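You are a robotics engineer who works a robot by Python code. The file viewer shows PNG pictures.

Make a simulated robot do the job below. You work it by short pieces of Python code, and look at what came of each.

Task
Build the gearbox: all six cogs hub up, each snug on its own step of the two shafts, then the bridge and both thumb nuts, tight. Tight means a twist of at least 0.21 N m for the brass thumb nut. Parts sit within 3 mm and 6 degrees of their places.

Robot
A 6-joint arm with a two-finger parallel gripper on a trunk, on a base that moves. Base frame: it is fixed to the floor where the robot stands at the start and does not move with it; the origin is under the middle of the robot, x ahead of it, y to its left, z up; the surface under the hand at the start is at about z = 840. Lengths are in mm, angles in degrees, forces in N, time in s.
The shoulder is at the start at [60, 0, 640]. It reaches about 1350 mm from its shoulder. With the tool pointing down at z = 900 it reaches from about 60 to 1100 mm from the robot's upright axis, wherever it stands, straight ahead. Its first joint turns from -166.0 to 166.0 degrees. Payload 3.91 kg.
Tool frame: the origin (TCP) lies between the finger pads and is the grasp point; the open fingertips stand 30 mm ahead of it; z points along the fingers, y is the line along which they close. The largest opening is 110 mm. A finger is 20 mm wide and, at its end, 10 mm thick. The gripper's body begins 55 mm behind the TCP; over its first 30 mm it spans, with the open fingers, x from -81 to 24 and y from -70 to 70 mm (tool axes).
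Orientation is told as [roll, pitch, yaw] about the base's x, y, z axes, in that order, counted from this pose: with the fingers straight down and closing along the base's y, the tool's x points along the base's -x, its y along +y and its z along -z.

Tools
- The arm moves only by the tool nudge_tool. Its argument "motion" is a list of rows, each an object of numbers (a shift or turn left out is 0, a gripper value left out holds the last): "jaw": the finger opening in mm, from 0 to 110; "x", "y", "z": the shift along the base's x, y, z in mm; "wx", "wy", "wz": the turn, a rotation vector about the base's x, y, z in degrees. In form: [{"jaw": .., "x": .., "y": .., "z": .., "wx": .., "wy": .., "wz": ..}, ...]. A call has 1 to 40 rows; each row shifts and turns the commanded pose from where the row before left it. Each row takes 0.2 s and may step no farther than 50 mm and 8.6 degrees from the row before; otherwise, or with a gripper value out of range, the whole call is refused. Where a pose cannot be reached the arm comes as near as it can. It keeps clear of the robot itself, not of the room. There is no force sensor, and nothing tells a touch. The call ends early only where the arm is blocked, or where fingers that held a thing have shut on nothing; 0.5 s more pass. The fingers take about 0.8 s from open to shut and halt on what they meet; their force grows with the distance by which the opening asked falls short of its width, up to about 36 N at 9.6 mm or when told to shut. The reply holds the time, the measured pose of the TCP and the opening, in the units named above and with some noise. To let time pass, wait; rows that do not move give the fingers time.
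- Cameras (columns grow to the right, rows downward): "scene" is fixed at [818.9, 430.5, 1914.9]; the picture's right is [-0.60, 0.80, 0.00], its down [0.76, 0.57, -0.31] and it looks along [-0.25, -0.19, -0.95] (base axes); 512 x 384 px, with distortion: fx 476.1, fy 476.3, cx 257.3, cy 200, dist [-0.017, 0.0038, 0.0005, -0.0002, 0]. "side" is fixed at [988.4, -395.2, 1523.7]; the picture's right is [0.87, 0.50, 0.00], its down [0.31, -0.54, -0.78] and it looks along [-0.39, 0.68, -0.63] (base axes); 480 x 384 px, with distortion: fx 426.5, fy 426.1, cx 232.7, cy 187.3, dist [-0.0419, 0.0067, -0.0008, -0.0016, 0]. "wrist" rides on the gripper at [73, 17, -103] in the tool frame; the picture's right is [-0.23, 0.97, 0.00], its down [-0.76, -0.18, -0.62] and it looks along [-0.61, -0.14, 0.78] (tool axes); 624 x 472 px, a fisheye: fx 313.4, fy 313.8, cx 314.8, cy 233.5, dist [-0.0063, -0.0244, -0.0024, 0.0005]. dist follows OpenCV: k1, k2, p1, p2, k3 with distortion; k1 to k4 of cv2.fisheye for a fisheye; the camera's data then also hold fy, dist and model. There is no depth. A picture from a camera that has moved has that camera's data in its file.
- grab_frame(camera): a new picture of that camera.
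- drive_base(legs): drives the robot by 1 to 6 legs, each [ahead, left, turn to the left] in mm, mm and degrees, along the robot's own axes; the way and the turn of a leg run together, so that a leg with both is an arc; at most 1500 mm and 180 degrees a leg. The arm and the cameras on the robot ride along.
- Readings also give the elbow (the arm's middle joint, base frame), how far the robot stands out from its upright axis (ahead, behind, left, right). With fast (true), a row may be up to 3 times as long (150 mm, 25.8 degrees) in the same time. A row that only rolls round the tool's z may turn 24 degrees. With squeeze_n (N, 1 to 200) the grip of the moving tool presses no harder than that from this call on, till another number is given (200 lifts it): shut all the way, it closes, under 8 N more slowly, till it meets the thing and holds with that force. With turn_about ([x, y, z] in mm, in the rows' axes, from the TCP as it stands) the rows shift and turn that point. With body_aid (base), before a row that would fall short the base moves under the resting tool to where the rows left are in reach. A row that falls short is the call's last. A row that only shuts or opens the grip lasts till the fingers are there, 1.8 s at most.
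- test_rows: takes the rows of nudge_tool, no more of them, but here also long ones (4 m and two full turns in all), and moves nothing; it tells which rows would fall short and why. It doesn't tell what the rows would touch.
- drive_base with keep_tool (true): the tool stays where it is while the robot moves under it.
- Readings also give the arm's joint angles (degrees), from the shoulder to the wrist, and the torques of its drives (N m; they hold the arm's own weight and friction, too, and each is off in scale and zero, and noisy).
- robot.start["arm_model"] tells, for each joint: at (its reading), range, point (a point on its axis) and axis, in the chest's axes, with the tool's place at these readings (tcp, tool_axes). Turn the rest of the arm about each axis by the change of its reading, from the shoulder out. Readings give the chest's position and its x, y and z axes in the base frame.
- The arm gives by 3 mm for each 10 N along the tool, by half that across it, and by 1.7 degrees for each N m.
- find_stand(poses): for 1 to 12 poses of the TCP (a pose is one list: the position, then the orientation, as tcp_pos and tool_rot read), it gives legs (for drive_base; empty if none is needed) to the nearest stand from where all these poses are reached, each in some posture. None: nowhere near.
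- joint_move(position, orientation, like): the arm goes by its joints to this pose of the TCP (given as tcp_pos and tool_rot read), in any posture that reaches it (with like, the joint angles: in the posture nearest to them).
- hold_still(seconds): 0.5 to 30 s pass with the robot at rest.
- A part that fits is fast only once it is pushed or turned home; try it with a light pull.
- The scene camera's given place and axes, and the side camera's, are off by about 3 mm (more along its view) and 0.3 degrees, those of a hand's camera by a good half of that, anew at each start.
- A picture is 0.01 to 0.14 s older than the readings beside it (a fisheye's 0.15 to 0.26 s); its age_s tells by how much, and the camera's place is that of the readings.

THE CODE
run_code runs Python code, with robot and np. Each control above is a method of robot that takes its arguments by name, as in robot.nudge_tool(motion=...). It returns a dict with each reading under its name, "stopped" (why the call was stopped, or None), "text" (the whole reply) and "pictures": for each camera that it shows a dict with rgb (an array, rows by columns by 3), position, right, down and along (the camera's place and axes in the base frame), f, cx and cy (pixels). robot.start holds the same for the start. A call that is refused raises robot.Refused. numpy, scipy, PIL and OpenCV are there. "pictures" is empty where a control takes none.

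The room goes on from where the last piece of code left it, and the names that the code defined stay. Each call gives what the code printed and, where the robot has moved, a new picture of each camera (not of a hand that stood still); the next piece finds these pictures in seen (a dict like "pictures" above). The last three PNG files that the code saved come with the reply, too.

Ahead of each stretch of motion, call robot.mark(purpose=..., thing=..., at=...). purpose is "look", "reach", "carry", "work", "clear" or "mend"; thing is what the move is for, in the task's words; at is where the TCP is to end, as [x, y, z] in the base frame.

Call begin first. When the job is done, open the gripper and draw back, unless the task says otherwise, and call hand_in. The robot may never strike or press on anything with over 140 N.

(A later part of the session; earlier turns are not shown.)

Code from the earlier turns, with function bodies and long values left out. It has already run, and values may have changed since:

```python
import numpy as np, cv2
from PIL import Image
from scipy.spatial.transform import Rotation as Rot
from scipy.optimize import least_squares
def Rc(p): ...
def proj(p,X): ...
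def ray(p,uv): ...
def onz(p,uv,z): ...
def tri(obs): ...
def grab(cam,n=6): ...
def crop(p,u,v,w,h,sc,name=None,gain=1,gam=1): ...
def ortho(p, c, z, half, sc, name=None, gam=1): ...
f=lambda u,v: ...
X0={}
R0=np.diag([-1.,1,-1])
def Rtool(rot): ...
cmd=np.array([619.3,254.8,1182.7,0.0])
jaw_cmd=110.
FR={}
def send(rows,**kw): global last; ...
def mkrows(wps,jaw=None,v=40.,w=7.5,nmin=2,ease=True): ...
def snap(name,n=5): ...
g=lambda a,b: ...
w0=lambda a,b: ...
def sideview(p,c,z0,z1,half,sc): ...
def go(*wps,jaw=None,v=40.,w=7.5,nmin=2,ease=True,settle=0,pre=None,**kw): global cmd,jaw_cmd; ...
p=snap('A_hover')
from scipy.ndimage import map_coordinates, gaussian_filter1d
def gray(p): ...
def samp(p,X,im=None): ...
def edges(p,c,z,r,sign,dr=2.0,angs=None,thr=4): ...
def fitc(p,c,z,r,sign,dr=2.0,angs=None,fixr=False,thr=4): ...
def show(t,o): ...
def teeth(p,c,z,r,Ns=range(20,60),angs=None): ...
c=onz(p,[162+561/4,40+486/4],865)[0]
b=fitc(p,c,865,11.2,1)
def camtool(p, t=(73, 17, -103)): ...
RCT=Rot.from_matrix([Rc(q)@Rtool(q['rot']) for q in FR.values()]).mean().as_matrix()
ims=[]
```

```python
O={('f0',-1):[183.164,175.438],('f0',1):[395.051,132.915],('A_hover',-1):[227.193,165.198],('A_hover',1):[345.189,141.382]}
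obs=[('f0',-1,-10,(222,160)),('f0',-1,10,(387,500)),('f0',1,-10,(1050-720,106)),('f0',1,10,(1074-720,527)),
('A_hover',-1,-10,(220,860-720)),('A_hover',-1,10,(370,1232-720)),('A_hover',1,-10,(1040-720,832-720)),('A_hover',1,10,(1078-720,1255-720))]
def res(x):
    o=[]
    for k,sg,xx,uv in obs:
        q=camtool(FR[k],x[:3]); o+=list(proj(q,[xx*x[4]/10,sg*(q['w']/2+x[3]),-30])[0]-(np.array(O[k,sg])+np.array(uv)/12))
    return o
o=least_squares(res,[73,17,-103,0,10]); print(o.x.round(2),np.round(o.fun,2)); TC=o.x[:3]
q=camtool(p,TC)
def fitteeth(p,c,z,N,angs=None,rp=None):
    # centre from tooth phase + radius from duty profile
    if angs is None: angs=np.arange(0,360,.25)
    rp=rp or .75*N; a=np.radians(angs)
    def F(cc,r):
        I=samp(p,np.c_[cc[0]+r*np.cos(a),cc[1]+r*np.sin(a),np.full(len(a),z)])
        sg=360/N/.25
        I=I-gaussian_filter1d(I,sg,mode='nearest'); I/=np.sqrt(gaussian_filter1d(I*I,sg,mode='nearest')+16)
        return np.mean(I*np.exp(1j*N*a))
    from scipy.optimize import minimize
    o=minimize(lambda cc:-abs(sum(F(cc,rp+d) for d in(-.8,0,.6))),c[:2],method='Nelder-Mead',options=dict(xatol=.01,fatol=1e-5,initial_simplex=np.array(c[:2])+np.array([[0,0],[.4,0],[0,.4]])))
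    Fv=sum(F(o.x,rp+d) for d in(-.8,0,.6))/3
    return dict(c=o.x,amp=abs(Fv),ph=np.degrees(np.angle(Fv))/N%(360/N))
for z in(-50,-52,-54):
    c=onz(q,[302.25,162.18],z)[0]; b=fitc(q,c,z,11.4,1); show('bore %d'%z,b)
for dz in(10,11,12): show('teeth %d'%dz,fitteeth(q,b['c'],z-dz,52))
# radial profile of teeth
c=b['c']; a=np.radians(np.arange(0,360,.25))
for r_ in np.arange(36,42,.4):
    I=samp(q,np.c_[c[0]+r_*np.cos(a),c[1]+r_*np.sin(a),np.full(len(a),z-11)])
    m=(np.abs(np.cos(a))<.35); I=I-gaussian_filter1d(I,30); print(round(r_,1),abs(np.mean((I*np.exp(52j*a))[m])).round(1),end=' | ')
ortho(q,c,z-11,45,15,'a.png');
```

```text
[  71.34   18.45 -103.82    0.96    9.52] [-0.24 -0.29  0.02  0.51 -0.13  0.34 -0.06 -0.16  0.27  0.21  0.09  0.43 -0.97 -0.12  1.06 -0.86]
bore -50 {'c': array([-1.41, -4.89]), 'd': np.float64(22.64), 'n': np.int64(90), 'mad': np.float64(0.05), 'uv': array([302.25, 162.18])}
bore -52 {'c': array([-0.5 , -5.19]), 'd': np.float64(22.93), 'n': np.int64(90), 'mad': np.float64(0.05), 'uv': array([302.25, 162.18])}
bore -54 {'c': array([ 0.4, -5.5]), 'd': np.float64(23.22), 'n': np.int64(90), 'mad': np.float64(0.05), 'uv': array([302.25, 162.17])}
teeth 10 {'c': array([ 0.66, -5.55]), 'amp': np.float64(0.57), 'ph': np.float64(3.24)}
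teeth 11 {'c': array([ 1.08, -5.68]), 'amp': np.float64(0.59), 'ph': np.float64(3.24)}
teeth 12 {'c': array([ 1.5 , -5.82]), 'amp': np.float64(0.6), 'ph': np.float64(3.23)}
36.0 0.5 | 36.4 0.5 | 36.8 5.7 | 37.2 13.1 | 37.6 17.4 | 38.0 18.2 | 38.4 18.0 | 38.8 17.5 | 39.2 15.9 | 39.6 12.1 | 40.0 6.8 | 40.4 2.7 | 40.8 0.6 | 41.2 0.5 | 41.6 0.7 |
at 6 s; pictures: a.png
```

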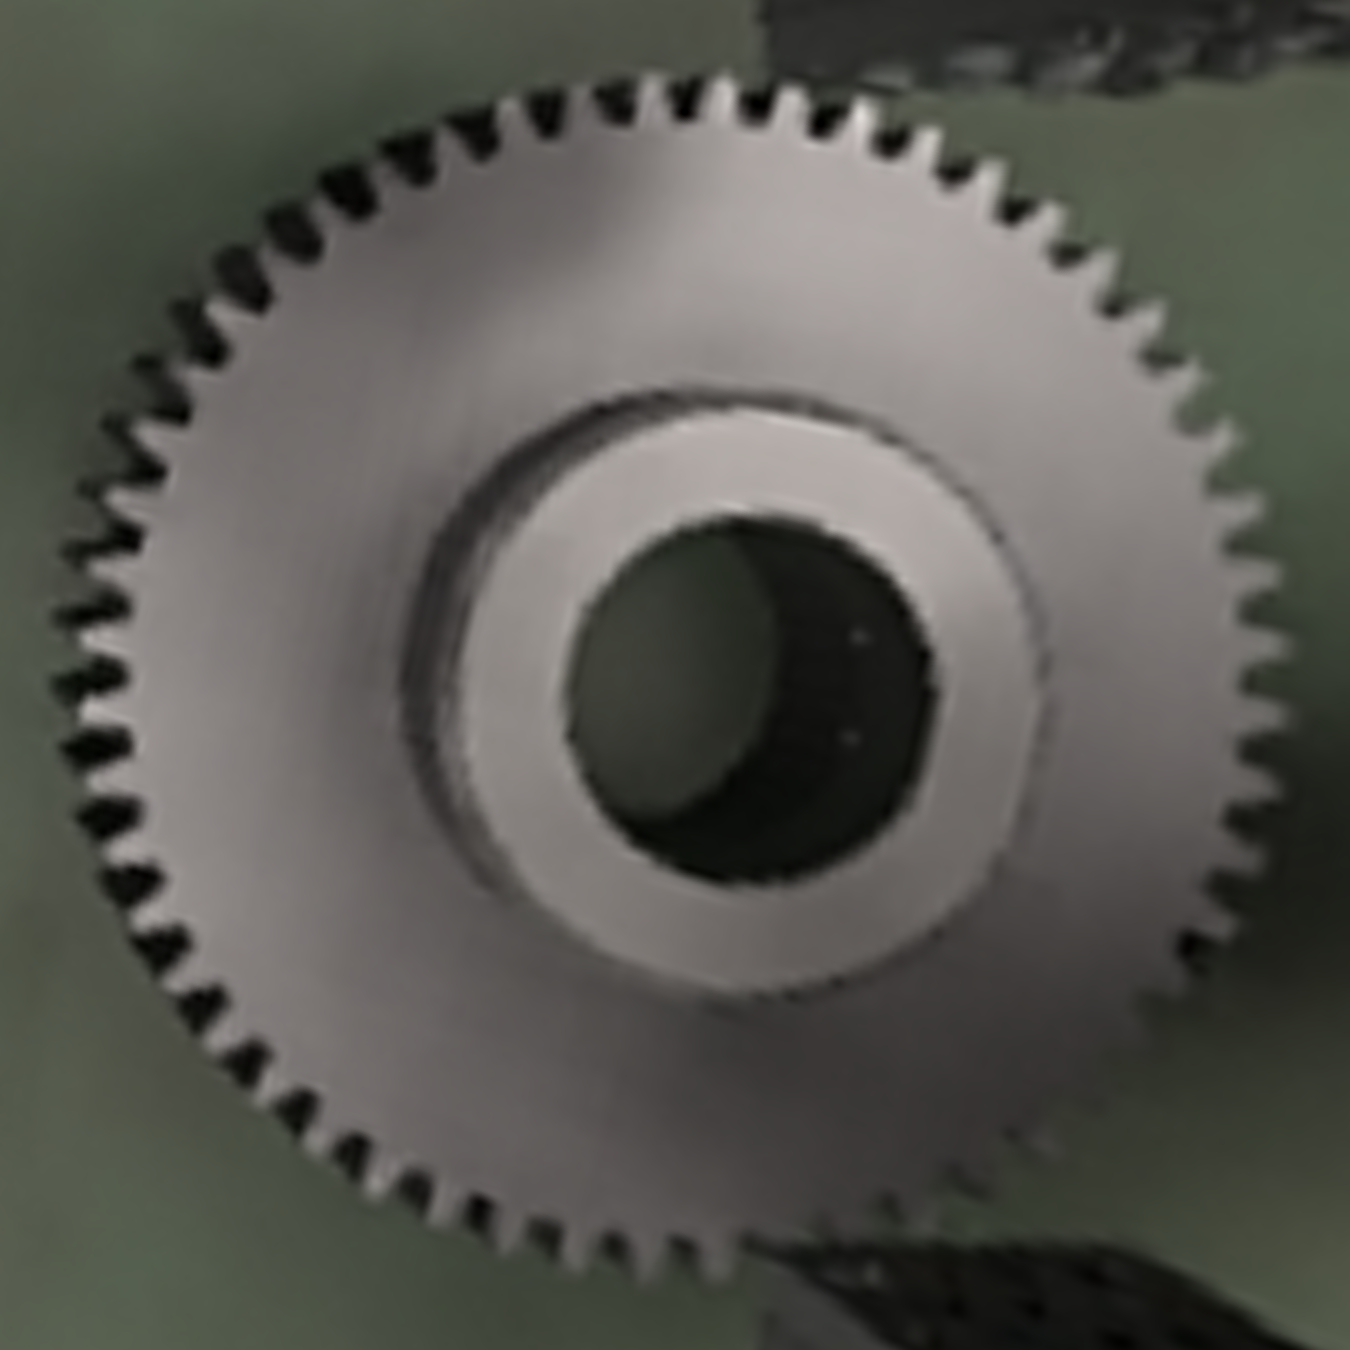

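```python
def h2b(d,yaw=None):
    a=np.radians(cmd[3] if yaw is None else yaw); return np.array([d[0]*np.cos(a)-d[1]*np.sin(a),d[0]*np.sin(a)+d[1]*np.cos(a)])
def rel(dx,dy,dz,dyaw=0): return cmd+np.array([*h2b([dx,dy]),dz,dyaw])
r=go(rel(.6,-5.5,-14),rel(.6,-5.5,-32),jaw=50,v=14,settle=2)
p=snap('A_low'); q=camtool(p,TC)
for z in(-21,-23):
    b=fitc(q,[0,0],z,11.6,1,3.5); show('bore %d'%z,b)
crop(p,312,190,240,190,5,'a.png');
```

```text
t 7.7 cmd [568.52  94.64 882.    80.  ] pos [566.1, 90.9, 884.2] rot [0.2, 0.0, 79.9] w 50.4 tq [-0.95, -13.83, -1.45, -25.41, 0.36, -0.27, -0.06] stop None
bore -21 {'c': array([-0.79, -0.33]), 'd': np.float64(22.97), 'n': np.int64(90), 'mad': np.float64(0.06), 'uv': array([309.99, 188.43])}
bore -23 {'c': array([ 0.34, -0.63]), 'd': np.float64(23.32), 'n': np.int64(90), 'mad': np.float64(0.06), 'uv': array([309.99, 188.42])}
at 8 s; pictures: scene, wrist, side, a.png
```

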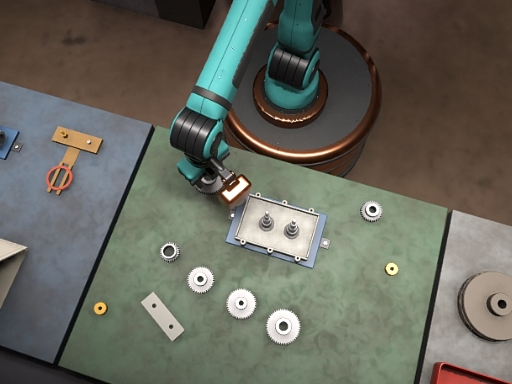

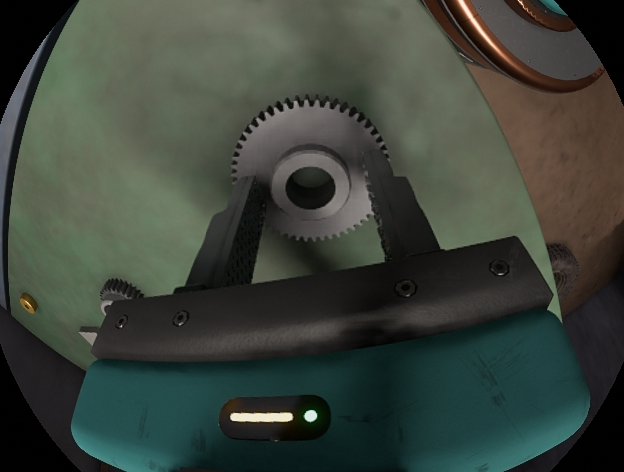

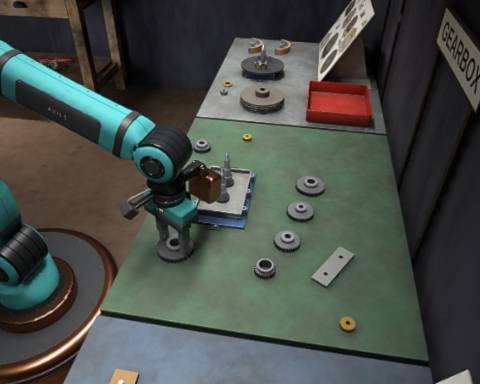

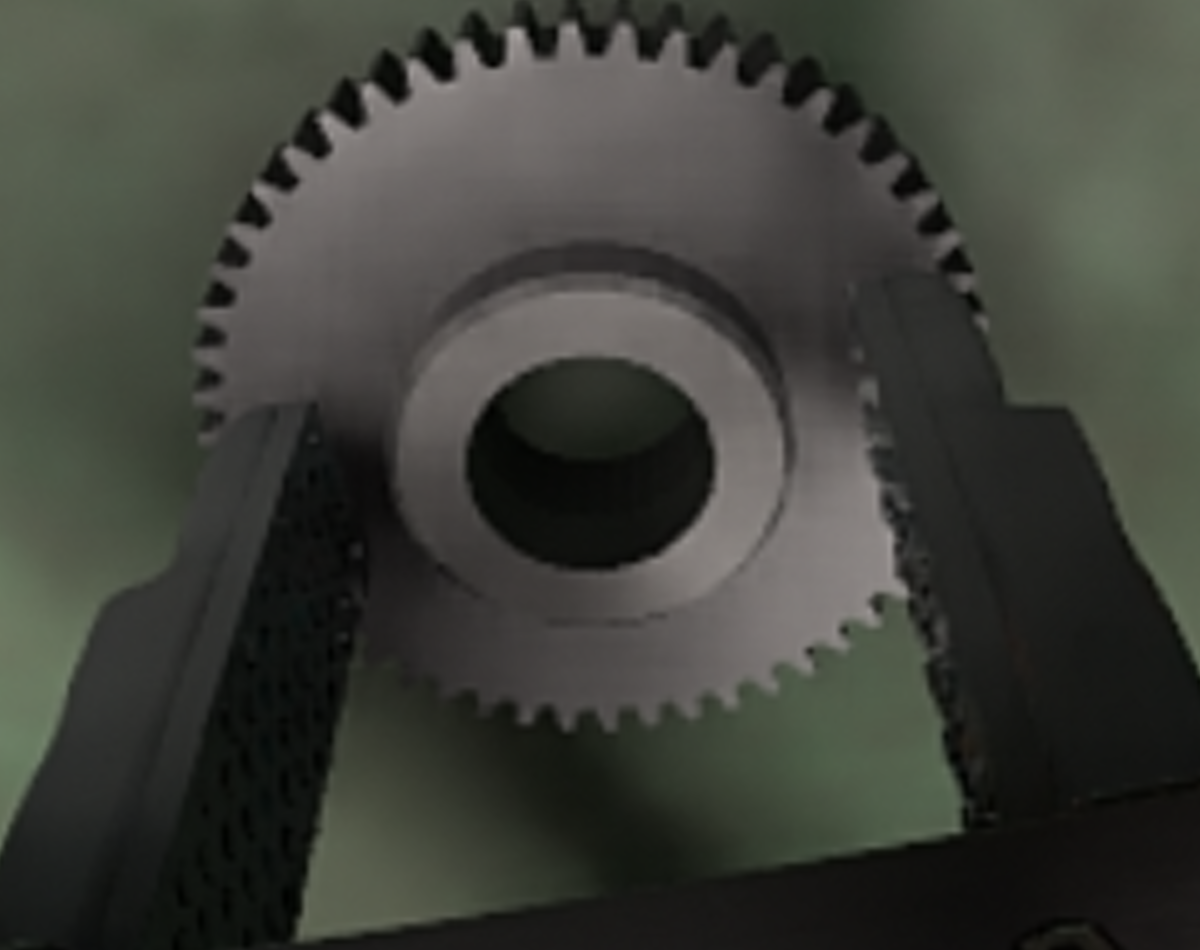

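```python
def grip(jaw=0,d=None,**kw):
    global cmd,jaw_cmd
    rows=[]
    if d is not None:
        e=d-cmd; rows.append(dict(x=float(e[0]),y=float(e[1]),z=float(e[2]),wz=float(e[3]))); cmd=d.copy()
    rows+=[dict(jaw=float(jaw)),dict(x=0.)]; jaw_cmd=jaw
    return send(rows,**kw)
r=grip(0,rel(.3,-.5,-1.2))
p=snap('A_grip'); q=camtool(p,TC)
for z in(-21,-23):
    b=fitc(q,[0,0],z,11.6,1,3.5); show('bore %d'%z,b)
crop(p,312,180,240,190,5,'a.png',gam=.7);
```

```text
t 8.6 cmd [569.07  94.84 880.8   80.  ] pos [566.0, 90.9, 884.0] rot [0.2, 0.0, 79.9] w 38.0 tq [-1.12, -12.71, -1.39, -23.69, 0.67, 0.24, -0.06] stop None
bore -21 {'c': array([-0.06,  0.3 ]), 'd': np.float64(23.19), 'n': np.int64(90), 'mad': np.float64(0.09), 'uv': array([311.69, 189.49])}
bore -23 {'c': array([1.08, 0.  ]), 'd': np.float64(23.55), 'n': np.int64(90), 'mad': np.float64(0.09), 'uv': array([311.68, 189.49])}
at 9 s; pictures: scene, wrist, side, a.png
```

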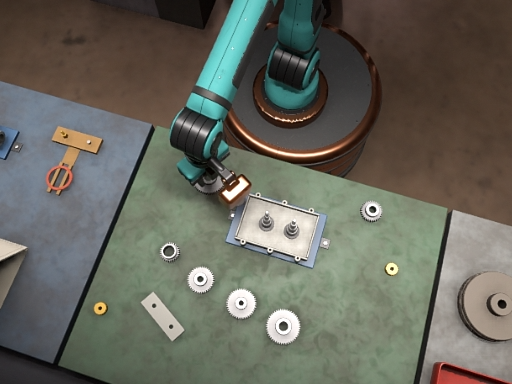

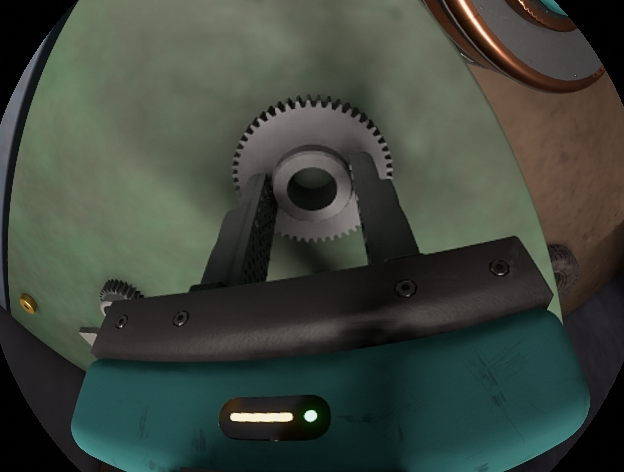

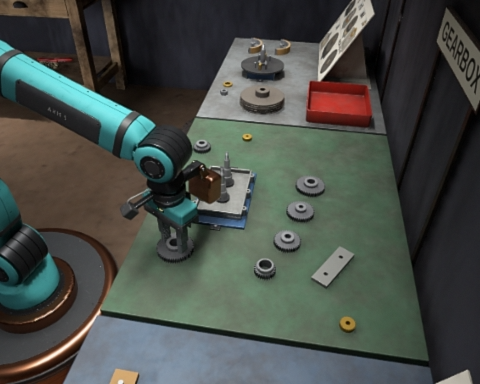

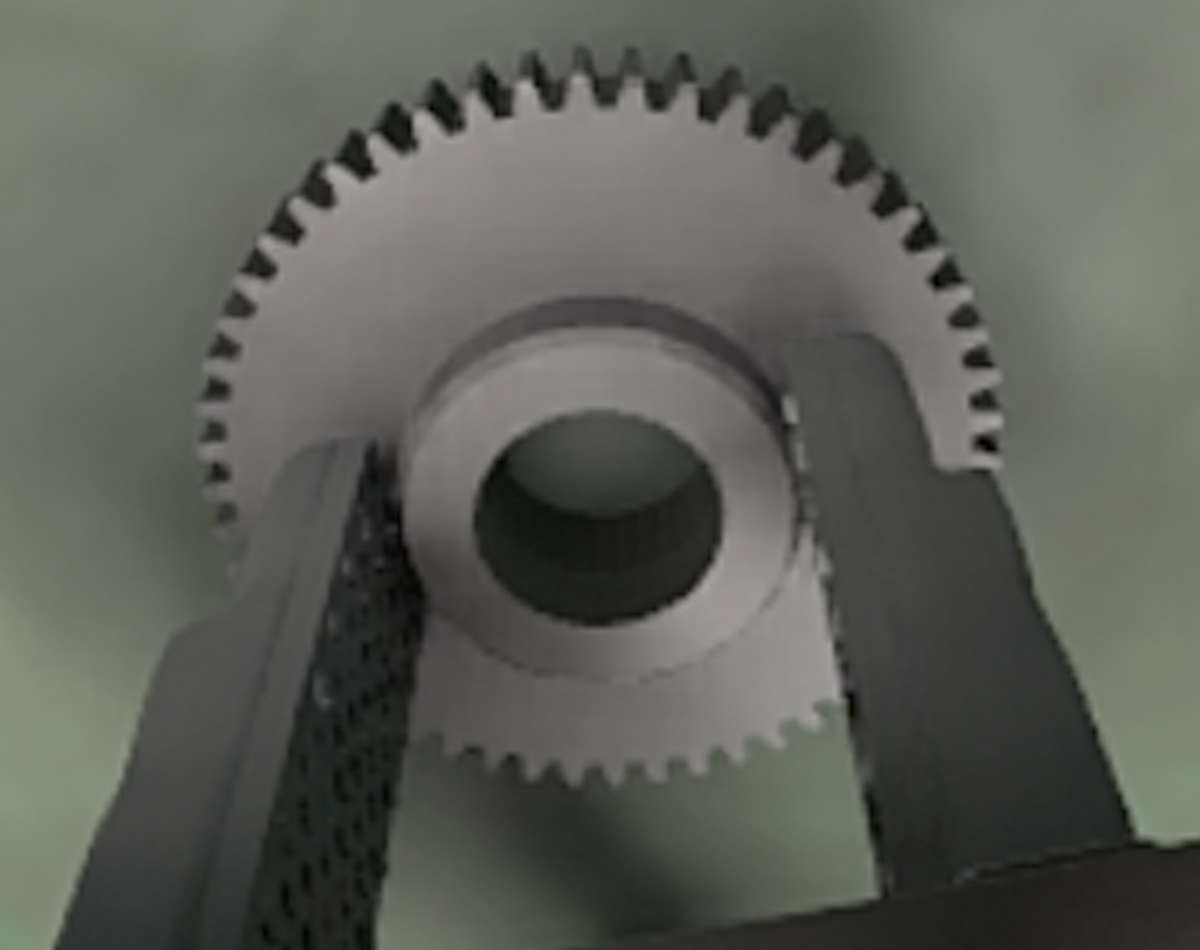

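```python
def arc(a,b,ztop,rise=35,n=10):
    # smooth lift-and-over waypoints from a to b (b is a hover pose)
    a=np.array(a,float);b=np.array(b,float)
    p0=a.copy(); p0[2]+=rise
    p1=p0.copy(); p1[2]=ztop; p2=a+(b-a)*.3; p2[2]=ztop
    return [p0]+[(1-t)**3*p0+3*t*(1-t)**2*p1+3*t*t*(1-t)*p2+t**3*b for t in np.linspace(0,1,n+1)[1:]]
robot.mark(purpose='carry',thing='largest cog',at=[579,271,903])
r=go(*arc(cmd,[579,271,1008,80],1020,20),v=30,settle=2)
p=snap('A_over'); q=camtool(p,TC)
show('bore',fitc(q,[0,0],-22,11.6,1,3.5))
for k,f_ in FR.items():
    print(k,'tcp-cmd',(f_['tcp']-f_['cmd'][:3]).round(1),'cam-cmd',(f_['position']-f_['cmd'][:3]-Rtool([0,0,f_['cmd'][3]])@[73,17,-103]).round(1), np.degrees(Rot.from_matrix(Rc(f_).T@RCT@Rtool([0,0,f_['cmd'][3]]).T).as_rotvec()).round(2),f_['rot'])
crop(p,312,150,400,300,4,'a.png');
```

```text
t 11.3 cmd [ 579.  271. 1008.   80.] pos [578.5, 269.8, 1008.9] rot [0.2, 0.0, 79.9] w 38.0 tq [-1.07, -20.2, -1.5, -29.72, 0.35, -0.31, -0.07] stop None
bore {'c': array([0.55, 0.14]), 'd': np.float64(23.43), 'n': np.int64(69), 'mad': np.float64(0.09), 'uv': array([311.68, 189.55])}
f0 tcp-cmd [0. 0. 0.] cam-cmd [ 0.  -1.7 -0.3] [-0.13  0.08 -0.05] [-0.1  0.1  0. ]
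f1 tcp-cmd [-2.9 -1.5  1.4] cam-cmd [-2.2 -1.1  2.8] [-0.04  0.22 -0.12] [ 0.   0.2 41.9]
A_hover tcp-cmd [-2.3 -0.7  2. ] cam-cmd [-2.3  0.   3.5] [-0.03  0.02 -0.02] [ 0.1  0.  79.9]
A_low tcp-cmd [-2.4 -3.7  2.2] cam-cmd [-1.2 -2.1  2.8] [-0.01  0.11 -0.12] [ 0.2  0.  79.9]
A_grip tcp-cmd [-3.1 -3.9  3.2] cam-cmd [-1.8 -2.4  3.8] [-0.03  0.1  -0.09] [ 0.2  0.  79.9]
A_over tcp-cmd [-0.5 -1.2  0.9] cam-cmd [-1.5  0.6  1.6] [ 0.01  0.21 -0.01] [ 0.2  0.  79.9]
at 11 s; pictures: scene, wrist, side, a.png
```

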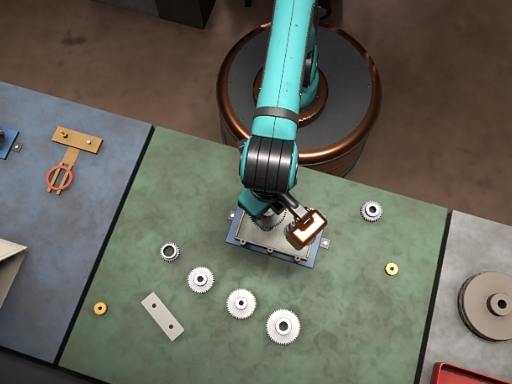

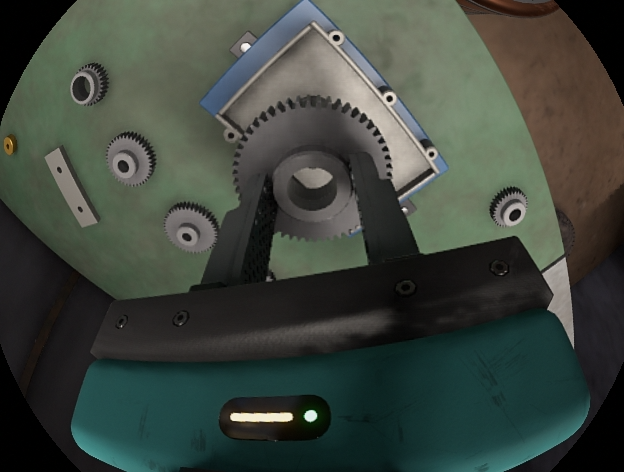

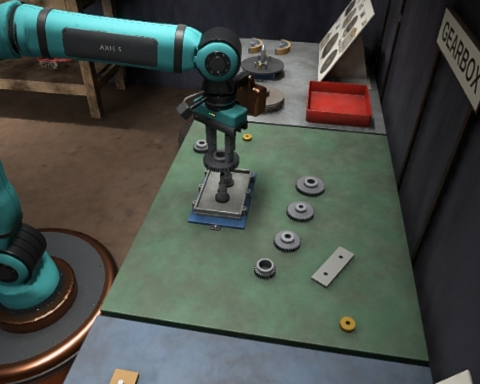

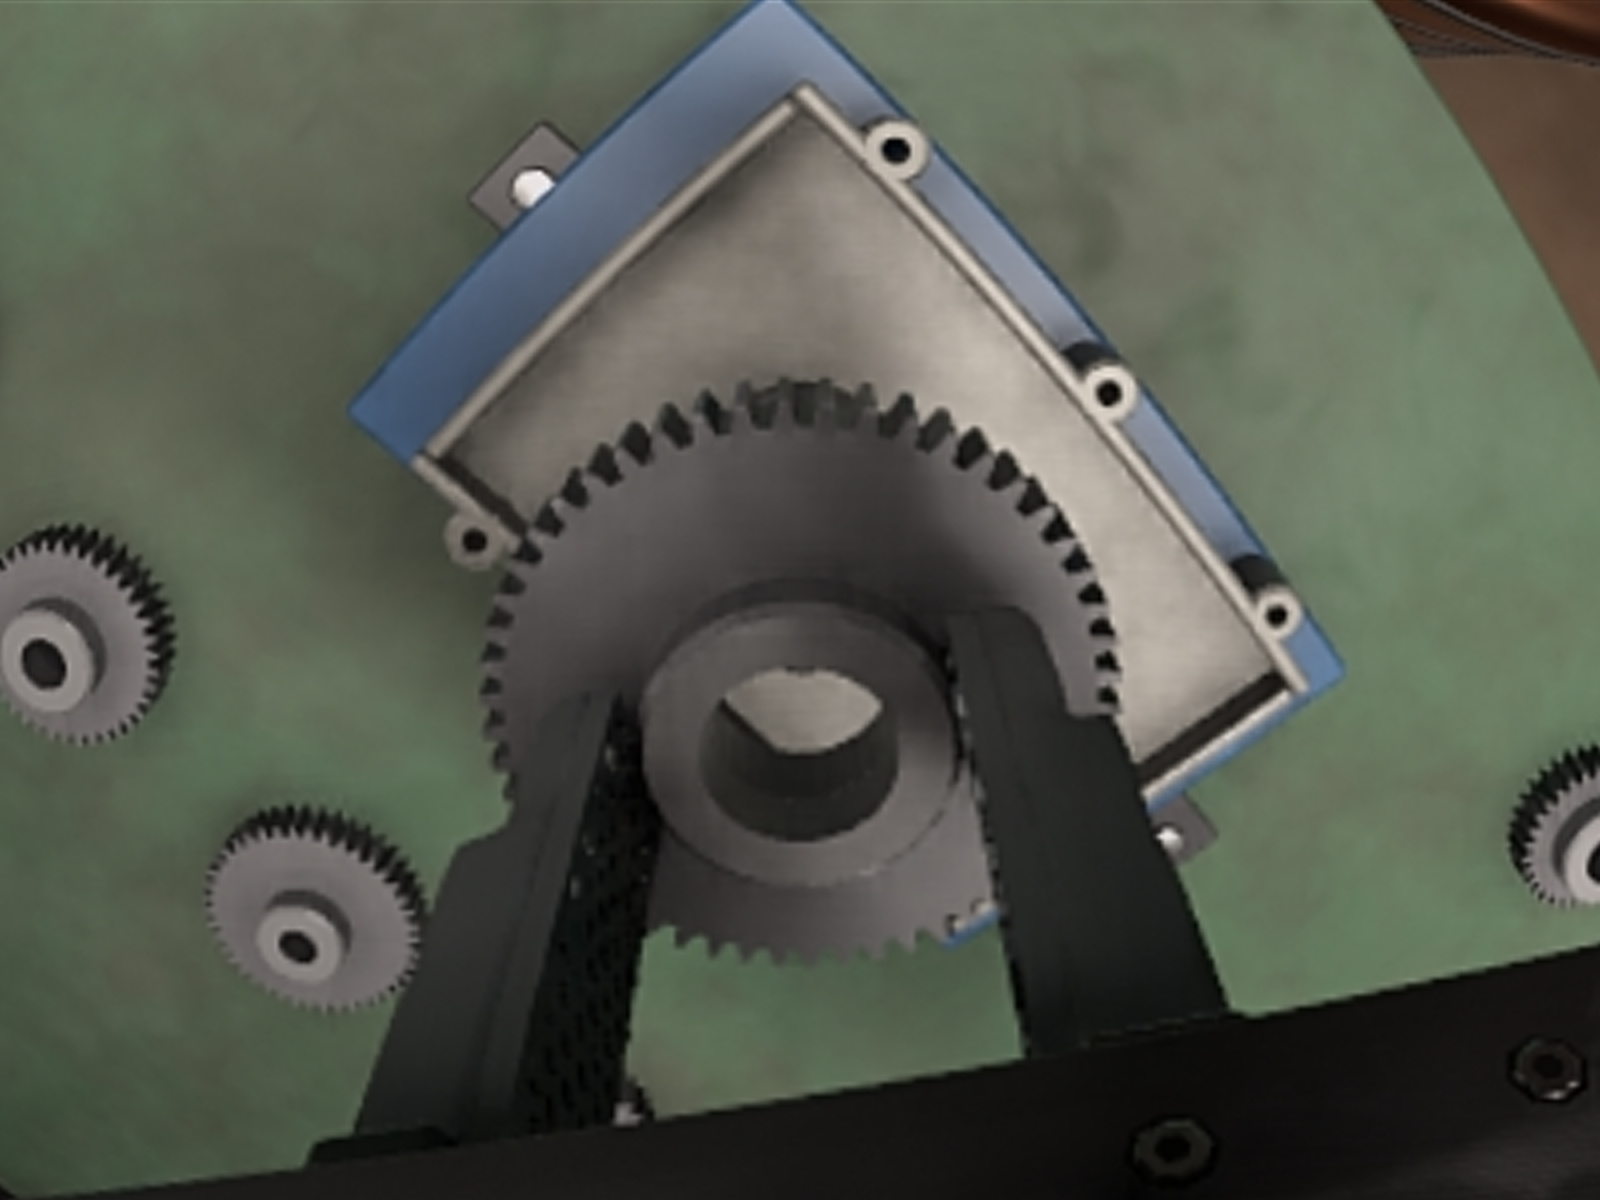

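```python
MC=RCT@R0   # camera axes in hand frame
def Rz(a): return Rot.from_euler('z',a,degrees=True).as_matrix()
def posed(p,x):
    # x: hand position(3), small rotation (deg) on top of the commanded yaw
    R=Rot.from_rotvec(np.radians(x[3:])).as_matrix()@Rz(p['cmd'][3]); gray(p)
    q=dict(p); q['position']=x[:3]+R@(R0@TC); q['right'],q['down'],q['along']=MC@R.T; q['R']=R; q['H']=np.array(x[:3]); return q
def prior(p): return np.r_[(p['cmd'][:3]+p['tcp'])/2,0,0,0]
LM={k:X0[k]+[1.5,0,-1] for k in X0 if k!='A'}
ctr=(LM['S1']+LM['S2'])/2
for a_,b_ in(('l4','l3'),('l5','l2'),('l6','l1')): LM[a_]=np.r_[2*ctr[:2]-LM[b_][:2],LM[b_][2]]
RAD=dict(B=13,C=7.5,D=6,E=10.3,F=8.8,h1=4.8,h2=4.8,n1=4,n2=4,S1=3,S2=3,**{'l%d'%i:2.6 for i in range(1,7)})
OBS={}
def meas(fr,k,uv=None,X=None):
    q=posed(FR[fr],POSE.get(fr,prior(FR[fr]))); z=LM[k][2]
    c=onz(q,uv,z)[0] if uv is not None else LM[k]
    sg=-1 if k[0]=='S' else 1
    o=fitc(q,c,z,RAD[k],sg,min(2.,RAD[k]*.6)); OBS[fr,k]=o['uv']; return o
POSE={}
man={'f0':dict(B=f(777,550),C=f(960,524),D=f(1158,464),E=f(1348,407),S1=w0(455,515),S2=w0(960,243),h1=f(921,686),h2=f(1022,684),n1=f(814,803),l1=f(957,289),l2=f(1082,217),l3=f(1206,153),l4=f(808,79)),
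'f1':dict(S1=g(631,686),S2=g(1020,779),l2=g(385,747),l3=g(724,816),l4=[428,92],l5=g(679,7),l6=g(1024,143),C=[320,256],F=[596,128]),
'A_over':dict(l4=[112+896/4,149/4],l5=[112+1108/4,393/4],l6=[112+1276/4,616/4],l1=[112+474/4,541/4],C=[112+43/4,661/4],D=[112+296/4,946/4],B=[81,88],F=[514,215],h1=[58.5,170],h2=[80,209],n1=[9,145])}
for fr in man:
    for k,uv in man[fr].items():
        o=meas(fr,k,np.array(uv,float)); print(fr,k,(o['uv']-uv).round(2),round(o['d'],1),o['n'],round(o['mad'],2))
GROUPS=[['l1','l2','l3','l4','l5','l6'],['B','C','D','E','F'],['S1','S2'],['h1','h2']]
def BA(verbose=True):
    frs=sorted({a for a,b in OBS}); ks=sorted({b for a,b in OBS})
    x0=np.r_[np.concatenate([POSE.get(a,prior(FR[a])) for a in frs]),np.concatenate([LM[k] for k in ks]),0,0,0]
    byf={a:[k for (b,k) in OBS if b==a] for a in frs}
    def fn(x):
        L={k:x[6*len(frs)+3*i:][:3] for i,k in enumerate(ks)}; o=[];pr=[]
        for i,a in enumerate(frs):
            xx=x[6*i:6*i+6]; q=posed(FR[a],xx)
            o.append(((proj(q,[L[k] for k in byf[a]])-[OBS[a,k] for k in byf[a]])/.15).ravel())
            d=xx-prior(FR[a]); pr+=[d[:3]/1.2,(d[3:]-Rz(FR[a]['cmd'][3])@x[-3:])/.1]
        for G in GROUPS:
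            z=np.array([L[k][2] for k in G if k in L]); pr.append((z-z.mean())/.05)
        # housing symmetry
        c=(L['S1']+L['S2'])[:2]/2
        for a_,b_ in(('l4','l3'),('l5','l2'),('l6','l1')): pr.append(((L[a_]+L[b_])[:2]/2-c)/SYM)
        pr.append(x[-3:]/.3)
        return np.concatenate(o+pr)
    o=least_squares(fn,x0,loss='soft_l1',f_scale=2); x=o.x
    for i,a in enumerate(frs): POSE[a]=x[6*i:6*i+6]
    for i,k in enumerate(ks): LM[k]=x[6*len(frs)+3*i:][:3]
    global MOUNT; MOUNT=x[-3:]
    if verbose:
        print('mount',MOUNT.round(2))
        for a in frs:
            q=posed(FR[a],POSE[a]); e=proj(q,[LM[k] for k in byf[a]])-[OBS[a,k] for k in byf[a]]
            print(a,'-cmd',(POSE[a][:3]-FR[a]['cmd'][:3]).round(2),'-read',(POSE[a][:3]-FR[a]['tcp']).round(2),POSE[a][3:].round(2),{k:round(float(np.hypot(*v)),2) for k,v in zip(byf[a],e)})
        for k in ks: print(k,LM[k].round(2),end='; ')
        print('\nspacing',np.linalg.norm(LM['S1']-LM['S2']),np.linalg.norm(LM['h1']-LM['h2']),'sym',[((LM[a_]+LM[b_])/2-(LM['S1']+LM['S2'])/2)[:2].round(2) for a_,b_ in(('l4','l3'),('l5','l2'),('l6','l1'))])
SYM=20; BA()
```

```text
f0 B [0.36 0.82] 26.1 90 0.2
f0 C [-0.14  0.22] 14.0 90 0.17
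f0 D [0.25 0.2 ] 11.0 90 0.18
f0 E [-0.02  0.2 ] 19.9 90 0.11
f0 S1 [ 0.02 -0.28] 6.1 90 0.1
f0 S2 [-0.09 -0.11] 5.9 90 0.06
f0 h1 [-0.22  0.32] 7.6 90 0.1
f0 h2 [ 0.43 -0.12] 8.4 90 0.14
f0 n1 [-0.16  0.19] 7.0 90 0.13
f0 l1 [-0.2  -0.11] 4.8 90 0.12
f0 l2 [-0.14  0.24] 4.7 90 0.1
f0 l3 [0.03 0.18] 5.1 90 0.05
f0 l4 [-0.01  0.54] 5.1 90 0.1
f1 S1 [0.21 0.3 ] 5.9 90 0.11
f1 S2 [0.13 0.45] 5.4 90 0.14
f1 l2 [0.07 0.32] 4.7 90 0.13
f1 l3 [0.16 0.07] 5.4 90 0.13
f1 l4 [0.12 1.22] 5.2 90 0.11
f1 l5 [-0.01 -0.4 ] 5.3 90 0.05
f1 l6 [0.23 0.04] 4.9 90 0.1
f1 C [-0.33 -0.47] 14.2 90 0.15
f1 F [-0.44  0.55] 16.8 90 0.16
A_over l4 [-0.07  0.32] 5.2 90 0.05
A_over l5 [ 0.12 -0.01] 5.2 90 0.1
A_over l6 [ 0.04 -0.08] 4.9 90 0.11
A_over l1 [ 0.04 -0.19] 5.3 90 0.05
A_over C [0.01 0.84] 14.3 90 0.1
A_over D [0.27 0.21] 11.3 90 0.09
A_over B [-0.34  0.23] 26.3 90 0.1
A_over F [ 0.64 -0.31] 16.6 90 0.15
A_over h1 [ 0.38 -0.46] 8.6 90 0.14
A_over h2 [-0.25 -0.1 ] 8.3 90 0.13
A_over n1 [-0.04 -0.06] 13.1 50 0.09
mount [ 0.3   0.12 -0.03]
A_over -cmd [-1.18 -1.16  0.57] -read [-0.68  0.04 -0.33] [-0.07  0.32  0.  ] {'l4': 0.12, 'l5': 0.02, 'l6': 0.01, 'l1': 0.03, 'C': 0.08, 'D': 0.15, 'B': 0.1, 'F': 0.02, 'h1': 0.05, 'h2': 0.2, 'n1': 0.39}
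f0 -cmd [ 0.86 -0.16  0.72] -read [ 0.86 -0.16  0.72] [0.35 0.07 0.01] {'B': 0.14, 'C': 0.13, 'D': 0.23, 'E': 0.0, 'S1': 0.01, 'S2': 0.11, 'h1': 0.06, 'h2': 0.24, 'n1': 0.49, 'l1': 0.05, 'l2': 0.07, 'l3': 0.04, 'l4': 0.07}
f1 -cmd [-1.39 -0.   -0.16] -read [ 1.51  1.5  -1.56] [ 0.09  0.32 -0.13] {'S1': 0.01, 'S2': 0.09, 'l2': 0.07, 'l3': 0.05, 'l4': 0.12, 'l5': 0.02, 'l6': 0.02, 'C': 0.05, 'F': 0.03}
B [762.24 134.76 860.03]; C [769.06 231.04 860.03]; D [756.81 335.64 860.02]; E [741.57 439.17 860.03]; F [403.84 452.58 860.03]; S1 [578.96 273.19 951.34]; S2 [558.88 330.12 951.34]; h1 [875.71 183.55 846.46]; h2 [887.56 242.83 846.46]; l1 [646.43 256.98 868.14]; l2 [625.06 317.8  868.14]; l3 [603.48 378.34 868.14]; l4 [536.52 218.33 868.14]; l5 [515.11 278.91 868.14]; l6 [493.6  339.57 868.14]; n1 [957.52  90.15 842.02]; 
spacing 60.37285925475632 60.45353393210396 sym [array([ 1.08, -3.32]), array([ 1.16, -3.29]), array([ 1.09, -3.38])]
at 11 s; pictures: none, as the robot has not moved
```

```python
r=go([580.5,274.3,990,80],[580.5,274.3,934,80],v=18,settle=2)
p=snap('A_in')
def vis(fr,ks,sc=14):
    ims=[]
    for k in ks:
        q=posed(FR[fr],POSE.get(fr,prior(FR[fr]))); h=max(RAD[k]*1.8,8)
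        o=ortho(q,LM[k],LM[k][2],h,120.01/h,gam=.7)[:240,:240].copy(); cv2.drawMarker(o,(120,120),(255,0,0),0,10); cv2.putText(o,k,(4,16),0,.6,(255,255,0)); ims.append(o)
    return np.hstack(ims)
Image.fromarray(vis('A_in',['S1','S2','l1','l2','l4','l5','l6'])).save('b.png')
crop(p,312,150,400,300,4,'a.png',gam=.8);
```

```text
t 13.0 cmd [580.5 274.3 934.   80. ] pos [576.1, 273.7, 933.7] rot [0.2, 0.0, 79.9] w 38.0 tq [-0.85, -21.85, -1.61, -29.36, 0.41, -0.18, -0.11] stop None
at 13 s; pictures: scene, wrist, side, b.png, a.png
```

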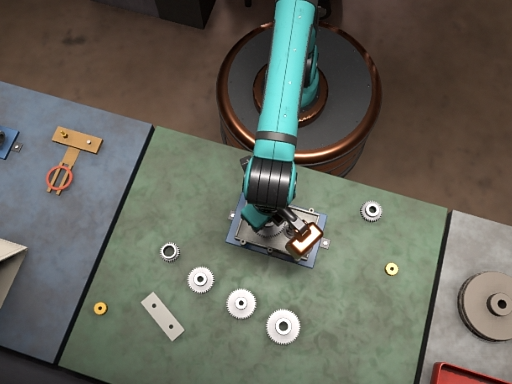

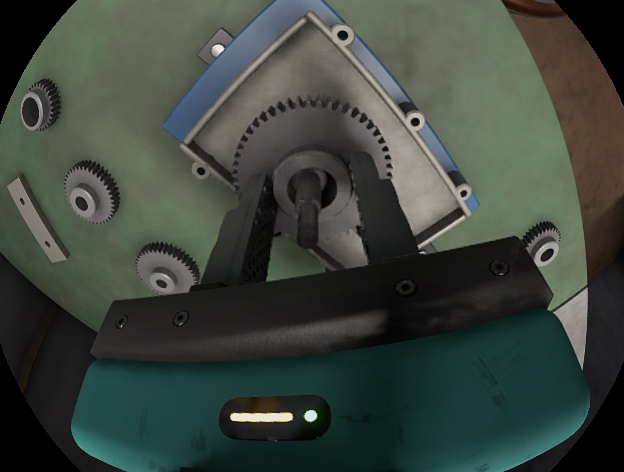

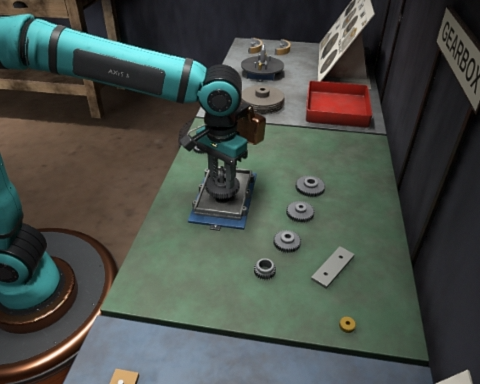

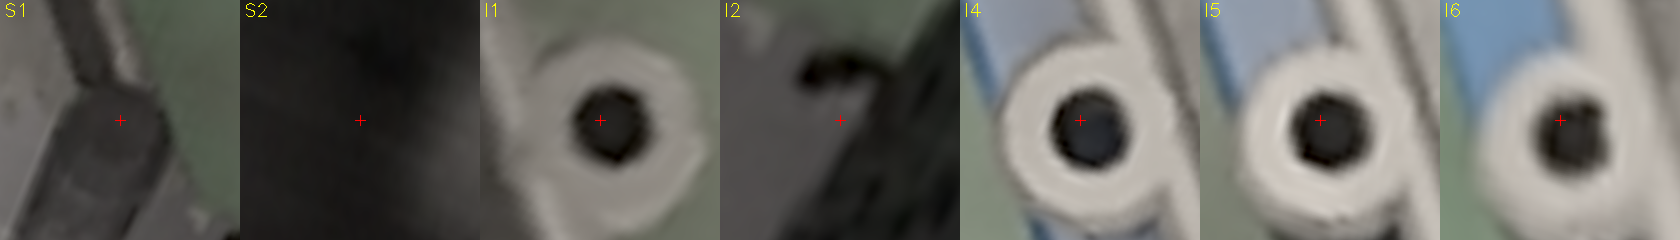

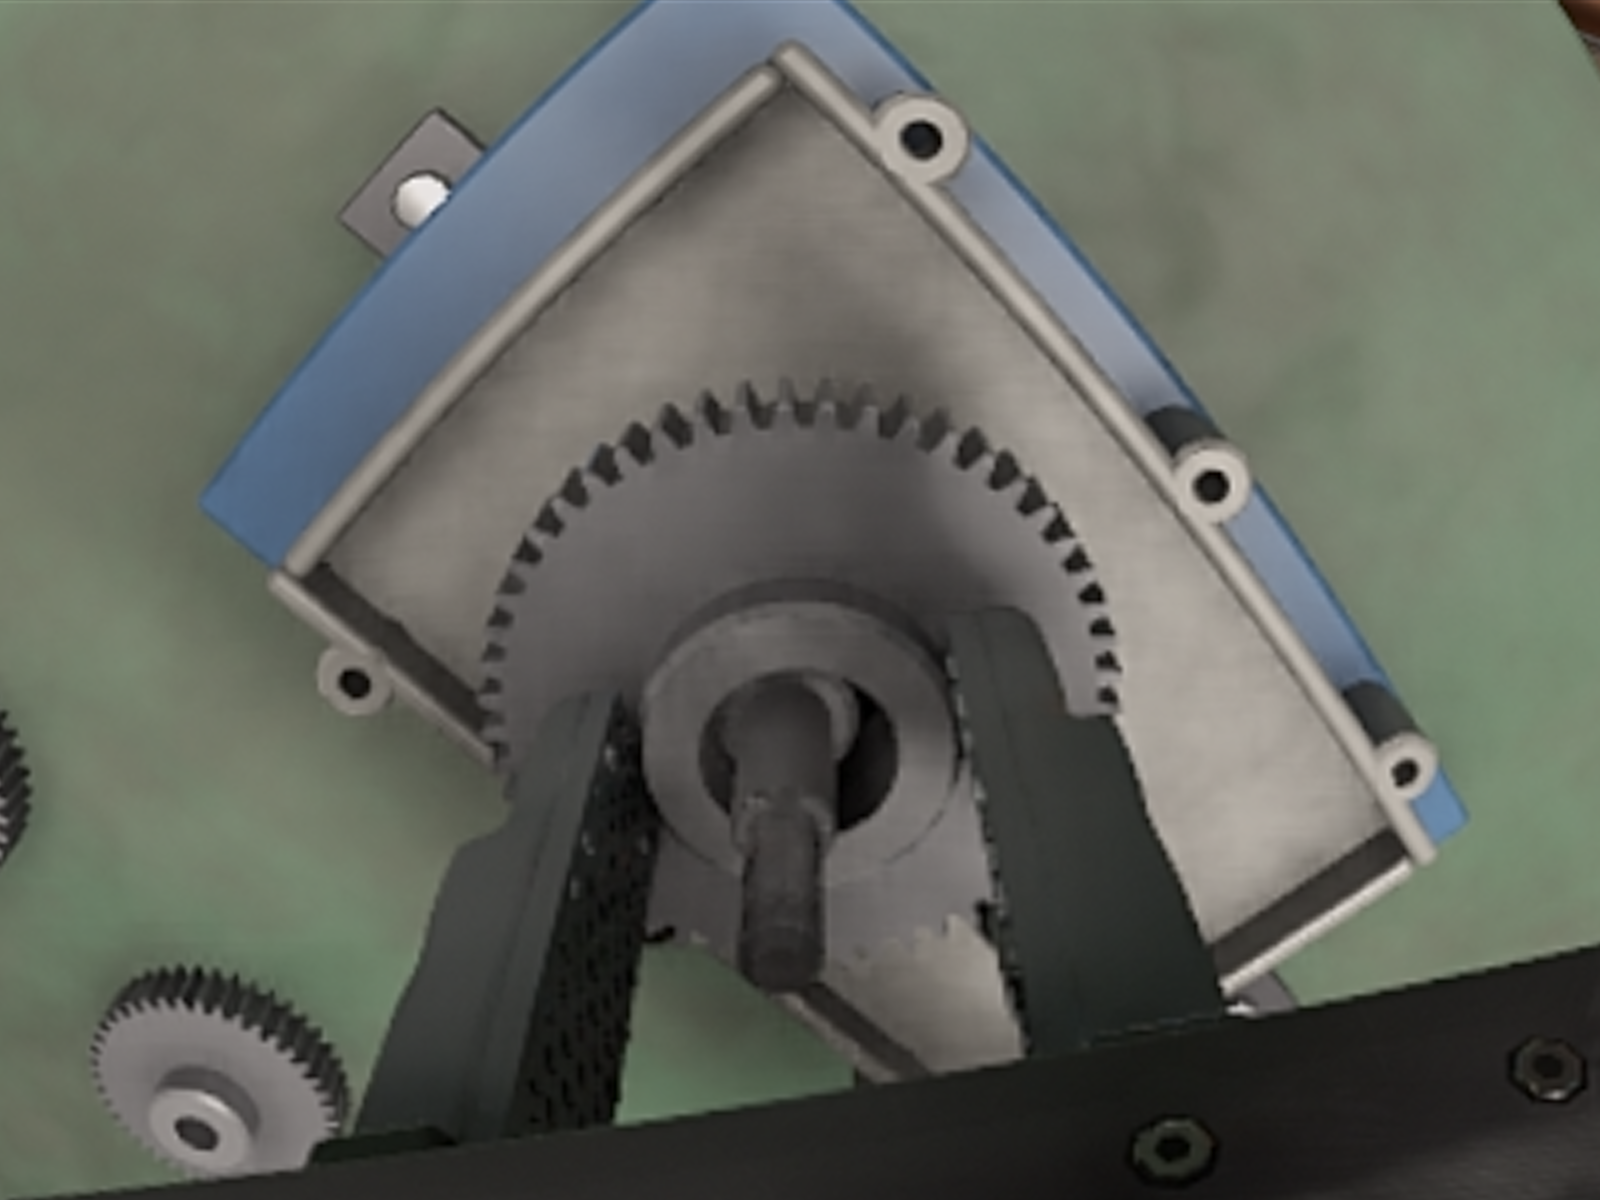

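```python
def pnp(fr,ks,verbose=True):
    p=FR[fr]; x0=prior(p); x0[3:]=Rz(p['cmd'][3])@MOUNT; POSE[fr]=x0.copy()
    for it in range(2):
        good=[]
        for k in ks:
            try:
                o=meas(fr,k)
                if o['n']>55 and o['mad']<.22 and abs(o['d']-2*RAD[k])<1.4: good.append(k)
                else: OBS.pop((fr,k),None)
            except Exception as e: OBS.pop((fr,k),None)
        U=np.array([OBS[fr,k] for k in good]); X=np.array([LM[k] for k in good])
        fn=lambda x:np.r_[((proj(posed(p,x),X)-U)/.15).ravel(),(x-x0)[:3]/2.5,(x-x0)[3:]/.12]
        o=least_squares(fn,POSE[fr],loss='soft_l1',f_scale=1.5); POSE[fr]=o.x
    e=np.hypot(*(proj(posed(p,o.x),X)-U).T)
    for k,v in zip(good,e):
        if v>.7: OBS.pop((fr,k))
    if verbose: print(fr,'hand',o.x.round(2),'-cmd',(o.x[:3]-p['cmd'][:3]).round(2),dict(zip(good,e.round(2).tolist())))
    return posed(p,o.x)
def circles(q,specs,u,v,w,h,sc,name,gam=.7):
    o=crop(q,u,v,w,h,sc,gam=gam).copy(); a=np.radians(np.arange(0,360,10))
    for c,z,r_,col in specs:
        uv=proj(q,np.c_[c[0]+r_*np.cos(a),c[1]+r_*np.sin(a),np.full(len(a),z)])
        for t in uv: cv2.circle(o,tuple(int(round(x)) for x in (t-[u-w/2,v-h/2])*sc),1,col,-1)
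    Image.fromarray(o).save(name)
RAD.update(B=13.1,C=7.1,D=5.6,E=10.1,F=8.6,h1=4.3,h2=4.3,n1=3.5,n2=3.5)
OBS.pop(('A_over','n1'))
q=pnp('A_in',['l1','l4','l5','l6','B','C','D','F','h1','h2'])
n1=LM['n1'].copy(); OBS.pop(('f0','n1')); BA(); q=posed(p,POSE['A_in'])
bore=q['H']+q['R']@[-.06,.3,-21]; print('bore',bore,'S1-bore',(LM['S1']-bore)[:2])
red=(255,0,0);yel=(255,255,0)
S=LM['S1']
circles(q,[(S,S[2],3,red),(S,S[2]-22,5,red),(S,S[2]-45,5,red),(S,S[2]-47,8,red),(bore,bore[2],11.6,yel)],311,200,100,110,10,'a.png')
q1=posed(FR['f1'],POSE['f1']);S2=LM['S2']
circles(q1,[(S_,S[2]+dz,r_+(e if dz<0 and r_<15 else 0),red) for S_,e in((S,0),(S2,1.5)) for dz,r_ in((0,3),(-22,5),(-45,5),(-68,8),(-91,11),(-91,18))],478,175,120,90,12,'b.png')
```

```text
A_in hand [578.01 274.55 933.98   0.06   0.28  -0.02] -cmd [-2.49  0.25 -0.02] {'l1': 0.24, 'l4': 0.09, 'l5': 0.14, 'l6': 0.09, 'B': 0.06, 'C': 0.08, 'D': 0.09, 'F': 0.26, 'h1': 0.15, 'h2': 0.32}
mount [ 0.24  0.04 -0.05]
A_in -cmd [-2.25 -0.04  0.03] -read [2.15 0.56 0.33] [ 0.07  0.23 -0.03] {'l1': 0.11, 'l4': 0.04, 'l5': 0.08, 'l6': 0.05, 'B': 0.02, 'C': 0.05, 'D': 0.04, 'F': 0.12, 'h1': 0.09, 'h2': 0.16}
A_over -cmd [-1.01 -1.53  0.51] -read [-0.51 -0.33 -0.39] [-0.04  0.26  0.01] {'l4': 0.1, 'l5': 0.1, 'l6': 0.02, 'l1': 0.07, 'C': 0.12, 'D': 0.08, 'B': 0.01, 'F': 0.08, 'h1': 0.07, 'h2': 0.04}
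f0 -cmd [0.67 0.05 0.62] -read [0.67 0.05 0.62] [ 0.25 -0.02 -0.04] {'B': 0.06, 'C': 0.18, 'D': 0.19, 'E': 0.0, 'S1': 0.04, 'S2': 0.11, 'h1': 0.23, 'h2': 0.23, 'l1': 0.11, 'l2': 0.07, 'l3': 0.05, 'l4': 0.05}
f1 -cmd [-1.33 -0.17 -0.2 ] -read [ 1.57  1.33 -1.6 ] [ 0.09  0.24 -0.14] {'S1': 0.03, 'S2': 0.09, 'l2': 0.06, 'l3': 0.06, 'l4': 0.11, 'l5': 0.02, 'l6': 0.04, 'C': 0.08, 'F': 0.07}
B [762.36 134.48 860.4 ]; C [769.18 230.69 860.41]; D [756.99 335.19 860.4 ]; E [741.78 438.5  860.41]; F [404.39 451.65 860.41]; S1 [579.16 273.05 951.25]; S2 [559.11 329.97 951.25]; h1 [875.71 183.32 847.04]; h2 [887.67 242.29 847.05]; l1 [646.68 256.74 868.38]; l2 [625.32 317.45 868.38]; l3 [603.78 377.9  868.38]; l4 [536.87 218.04 868.37]; l5 [515.46 278.57 868.38]; l6 [494.03 339.05 868.38]; 
spacing 60.347364599621415 60.1752604104617 sym [array([ 1.19, -3.53]), array([ 1.25, -3.5 ]), array([ 1.21, -3.61])]
bore [577.86339952 274.27401167 913.0339009 ] S1-bore [ 1.30121645 -1.22704764]
at 13 s; pictures: a.png, b.png
```

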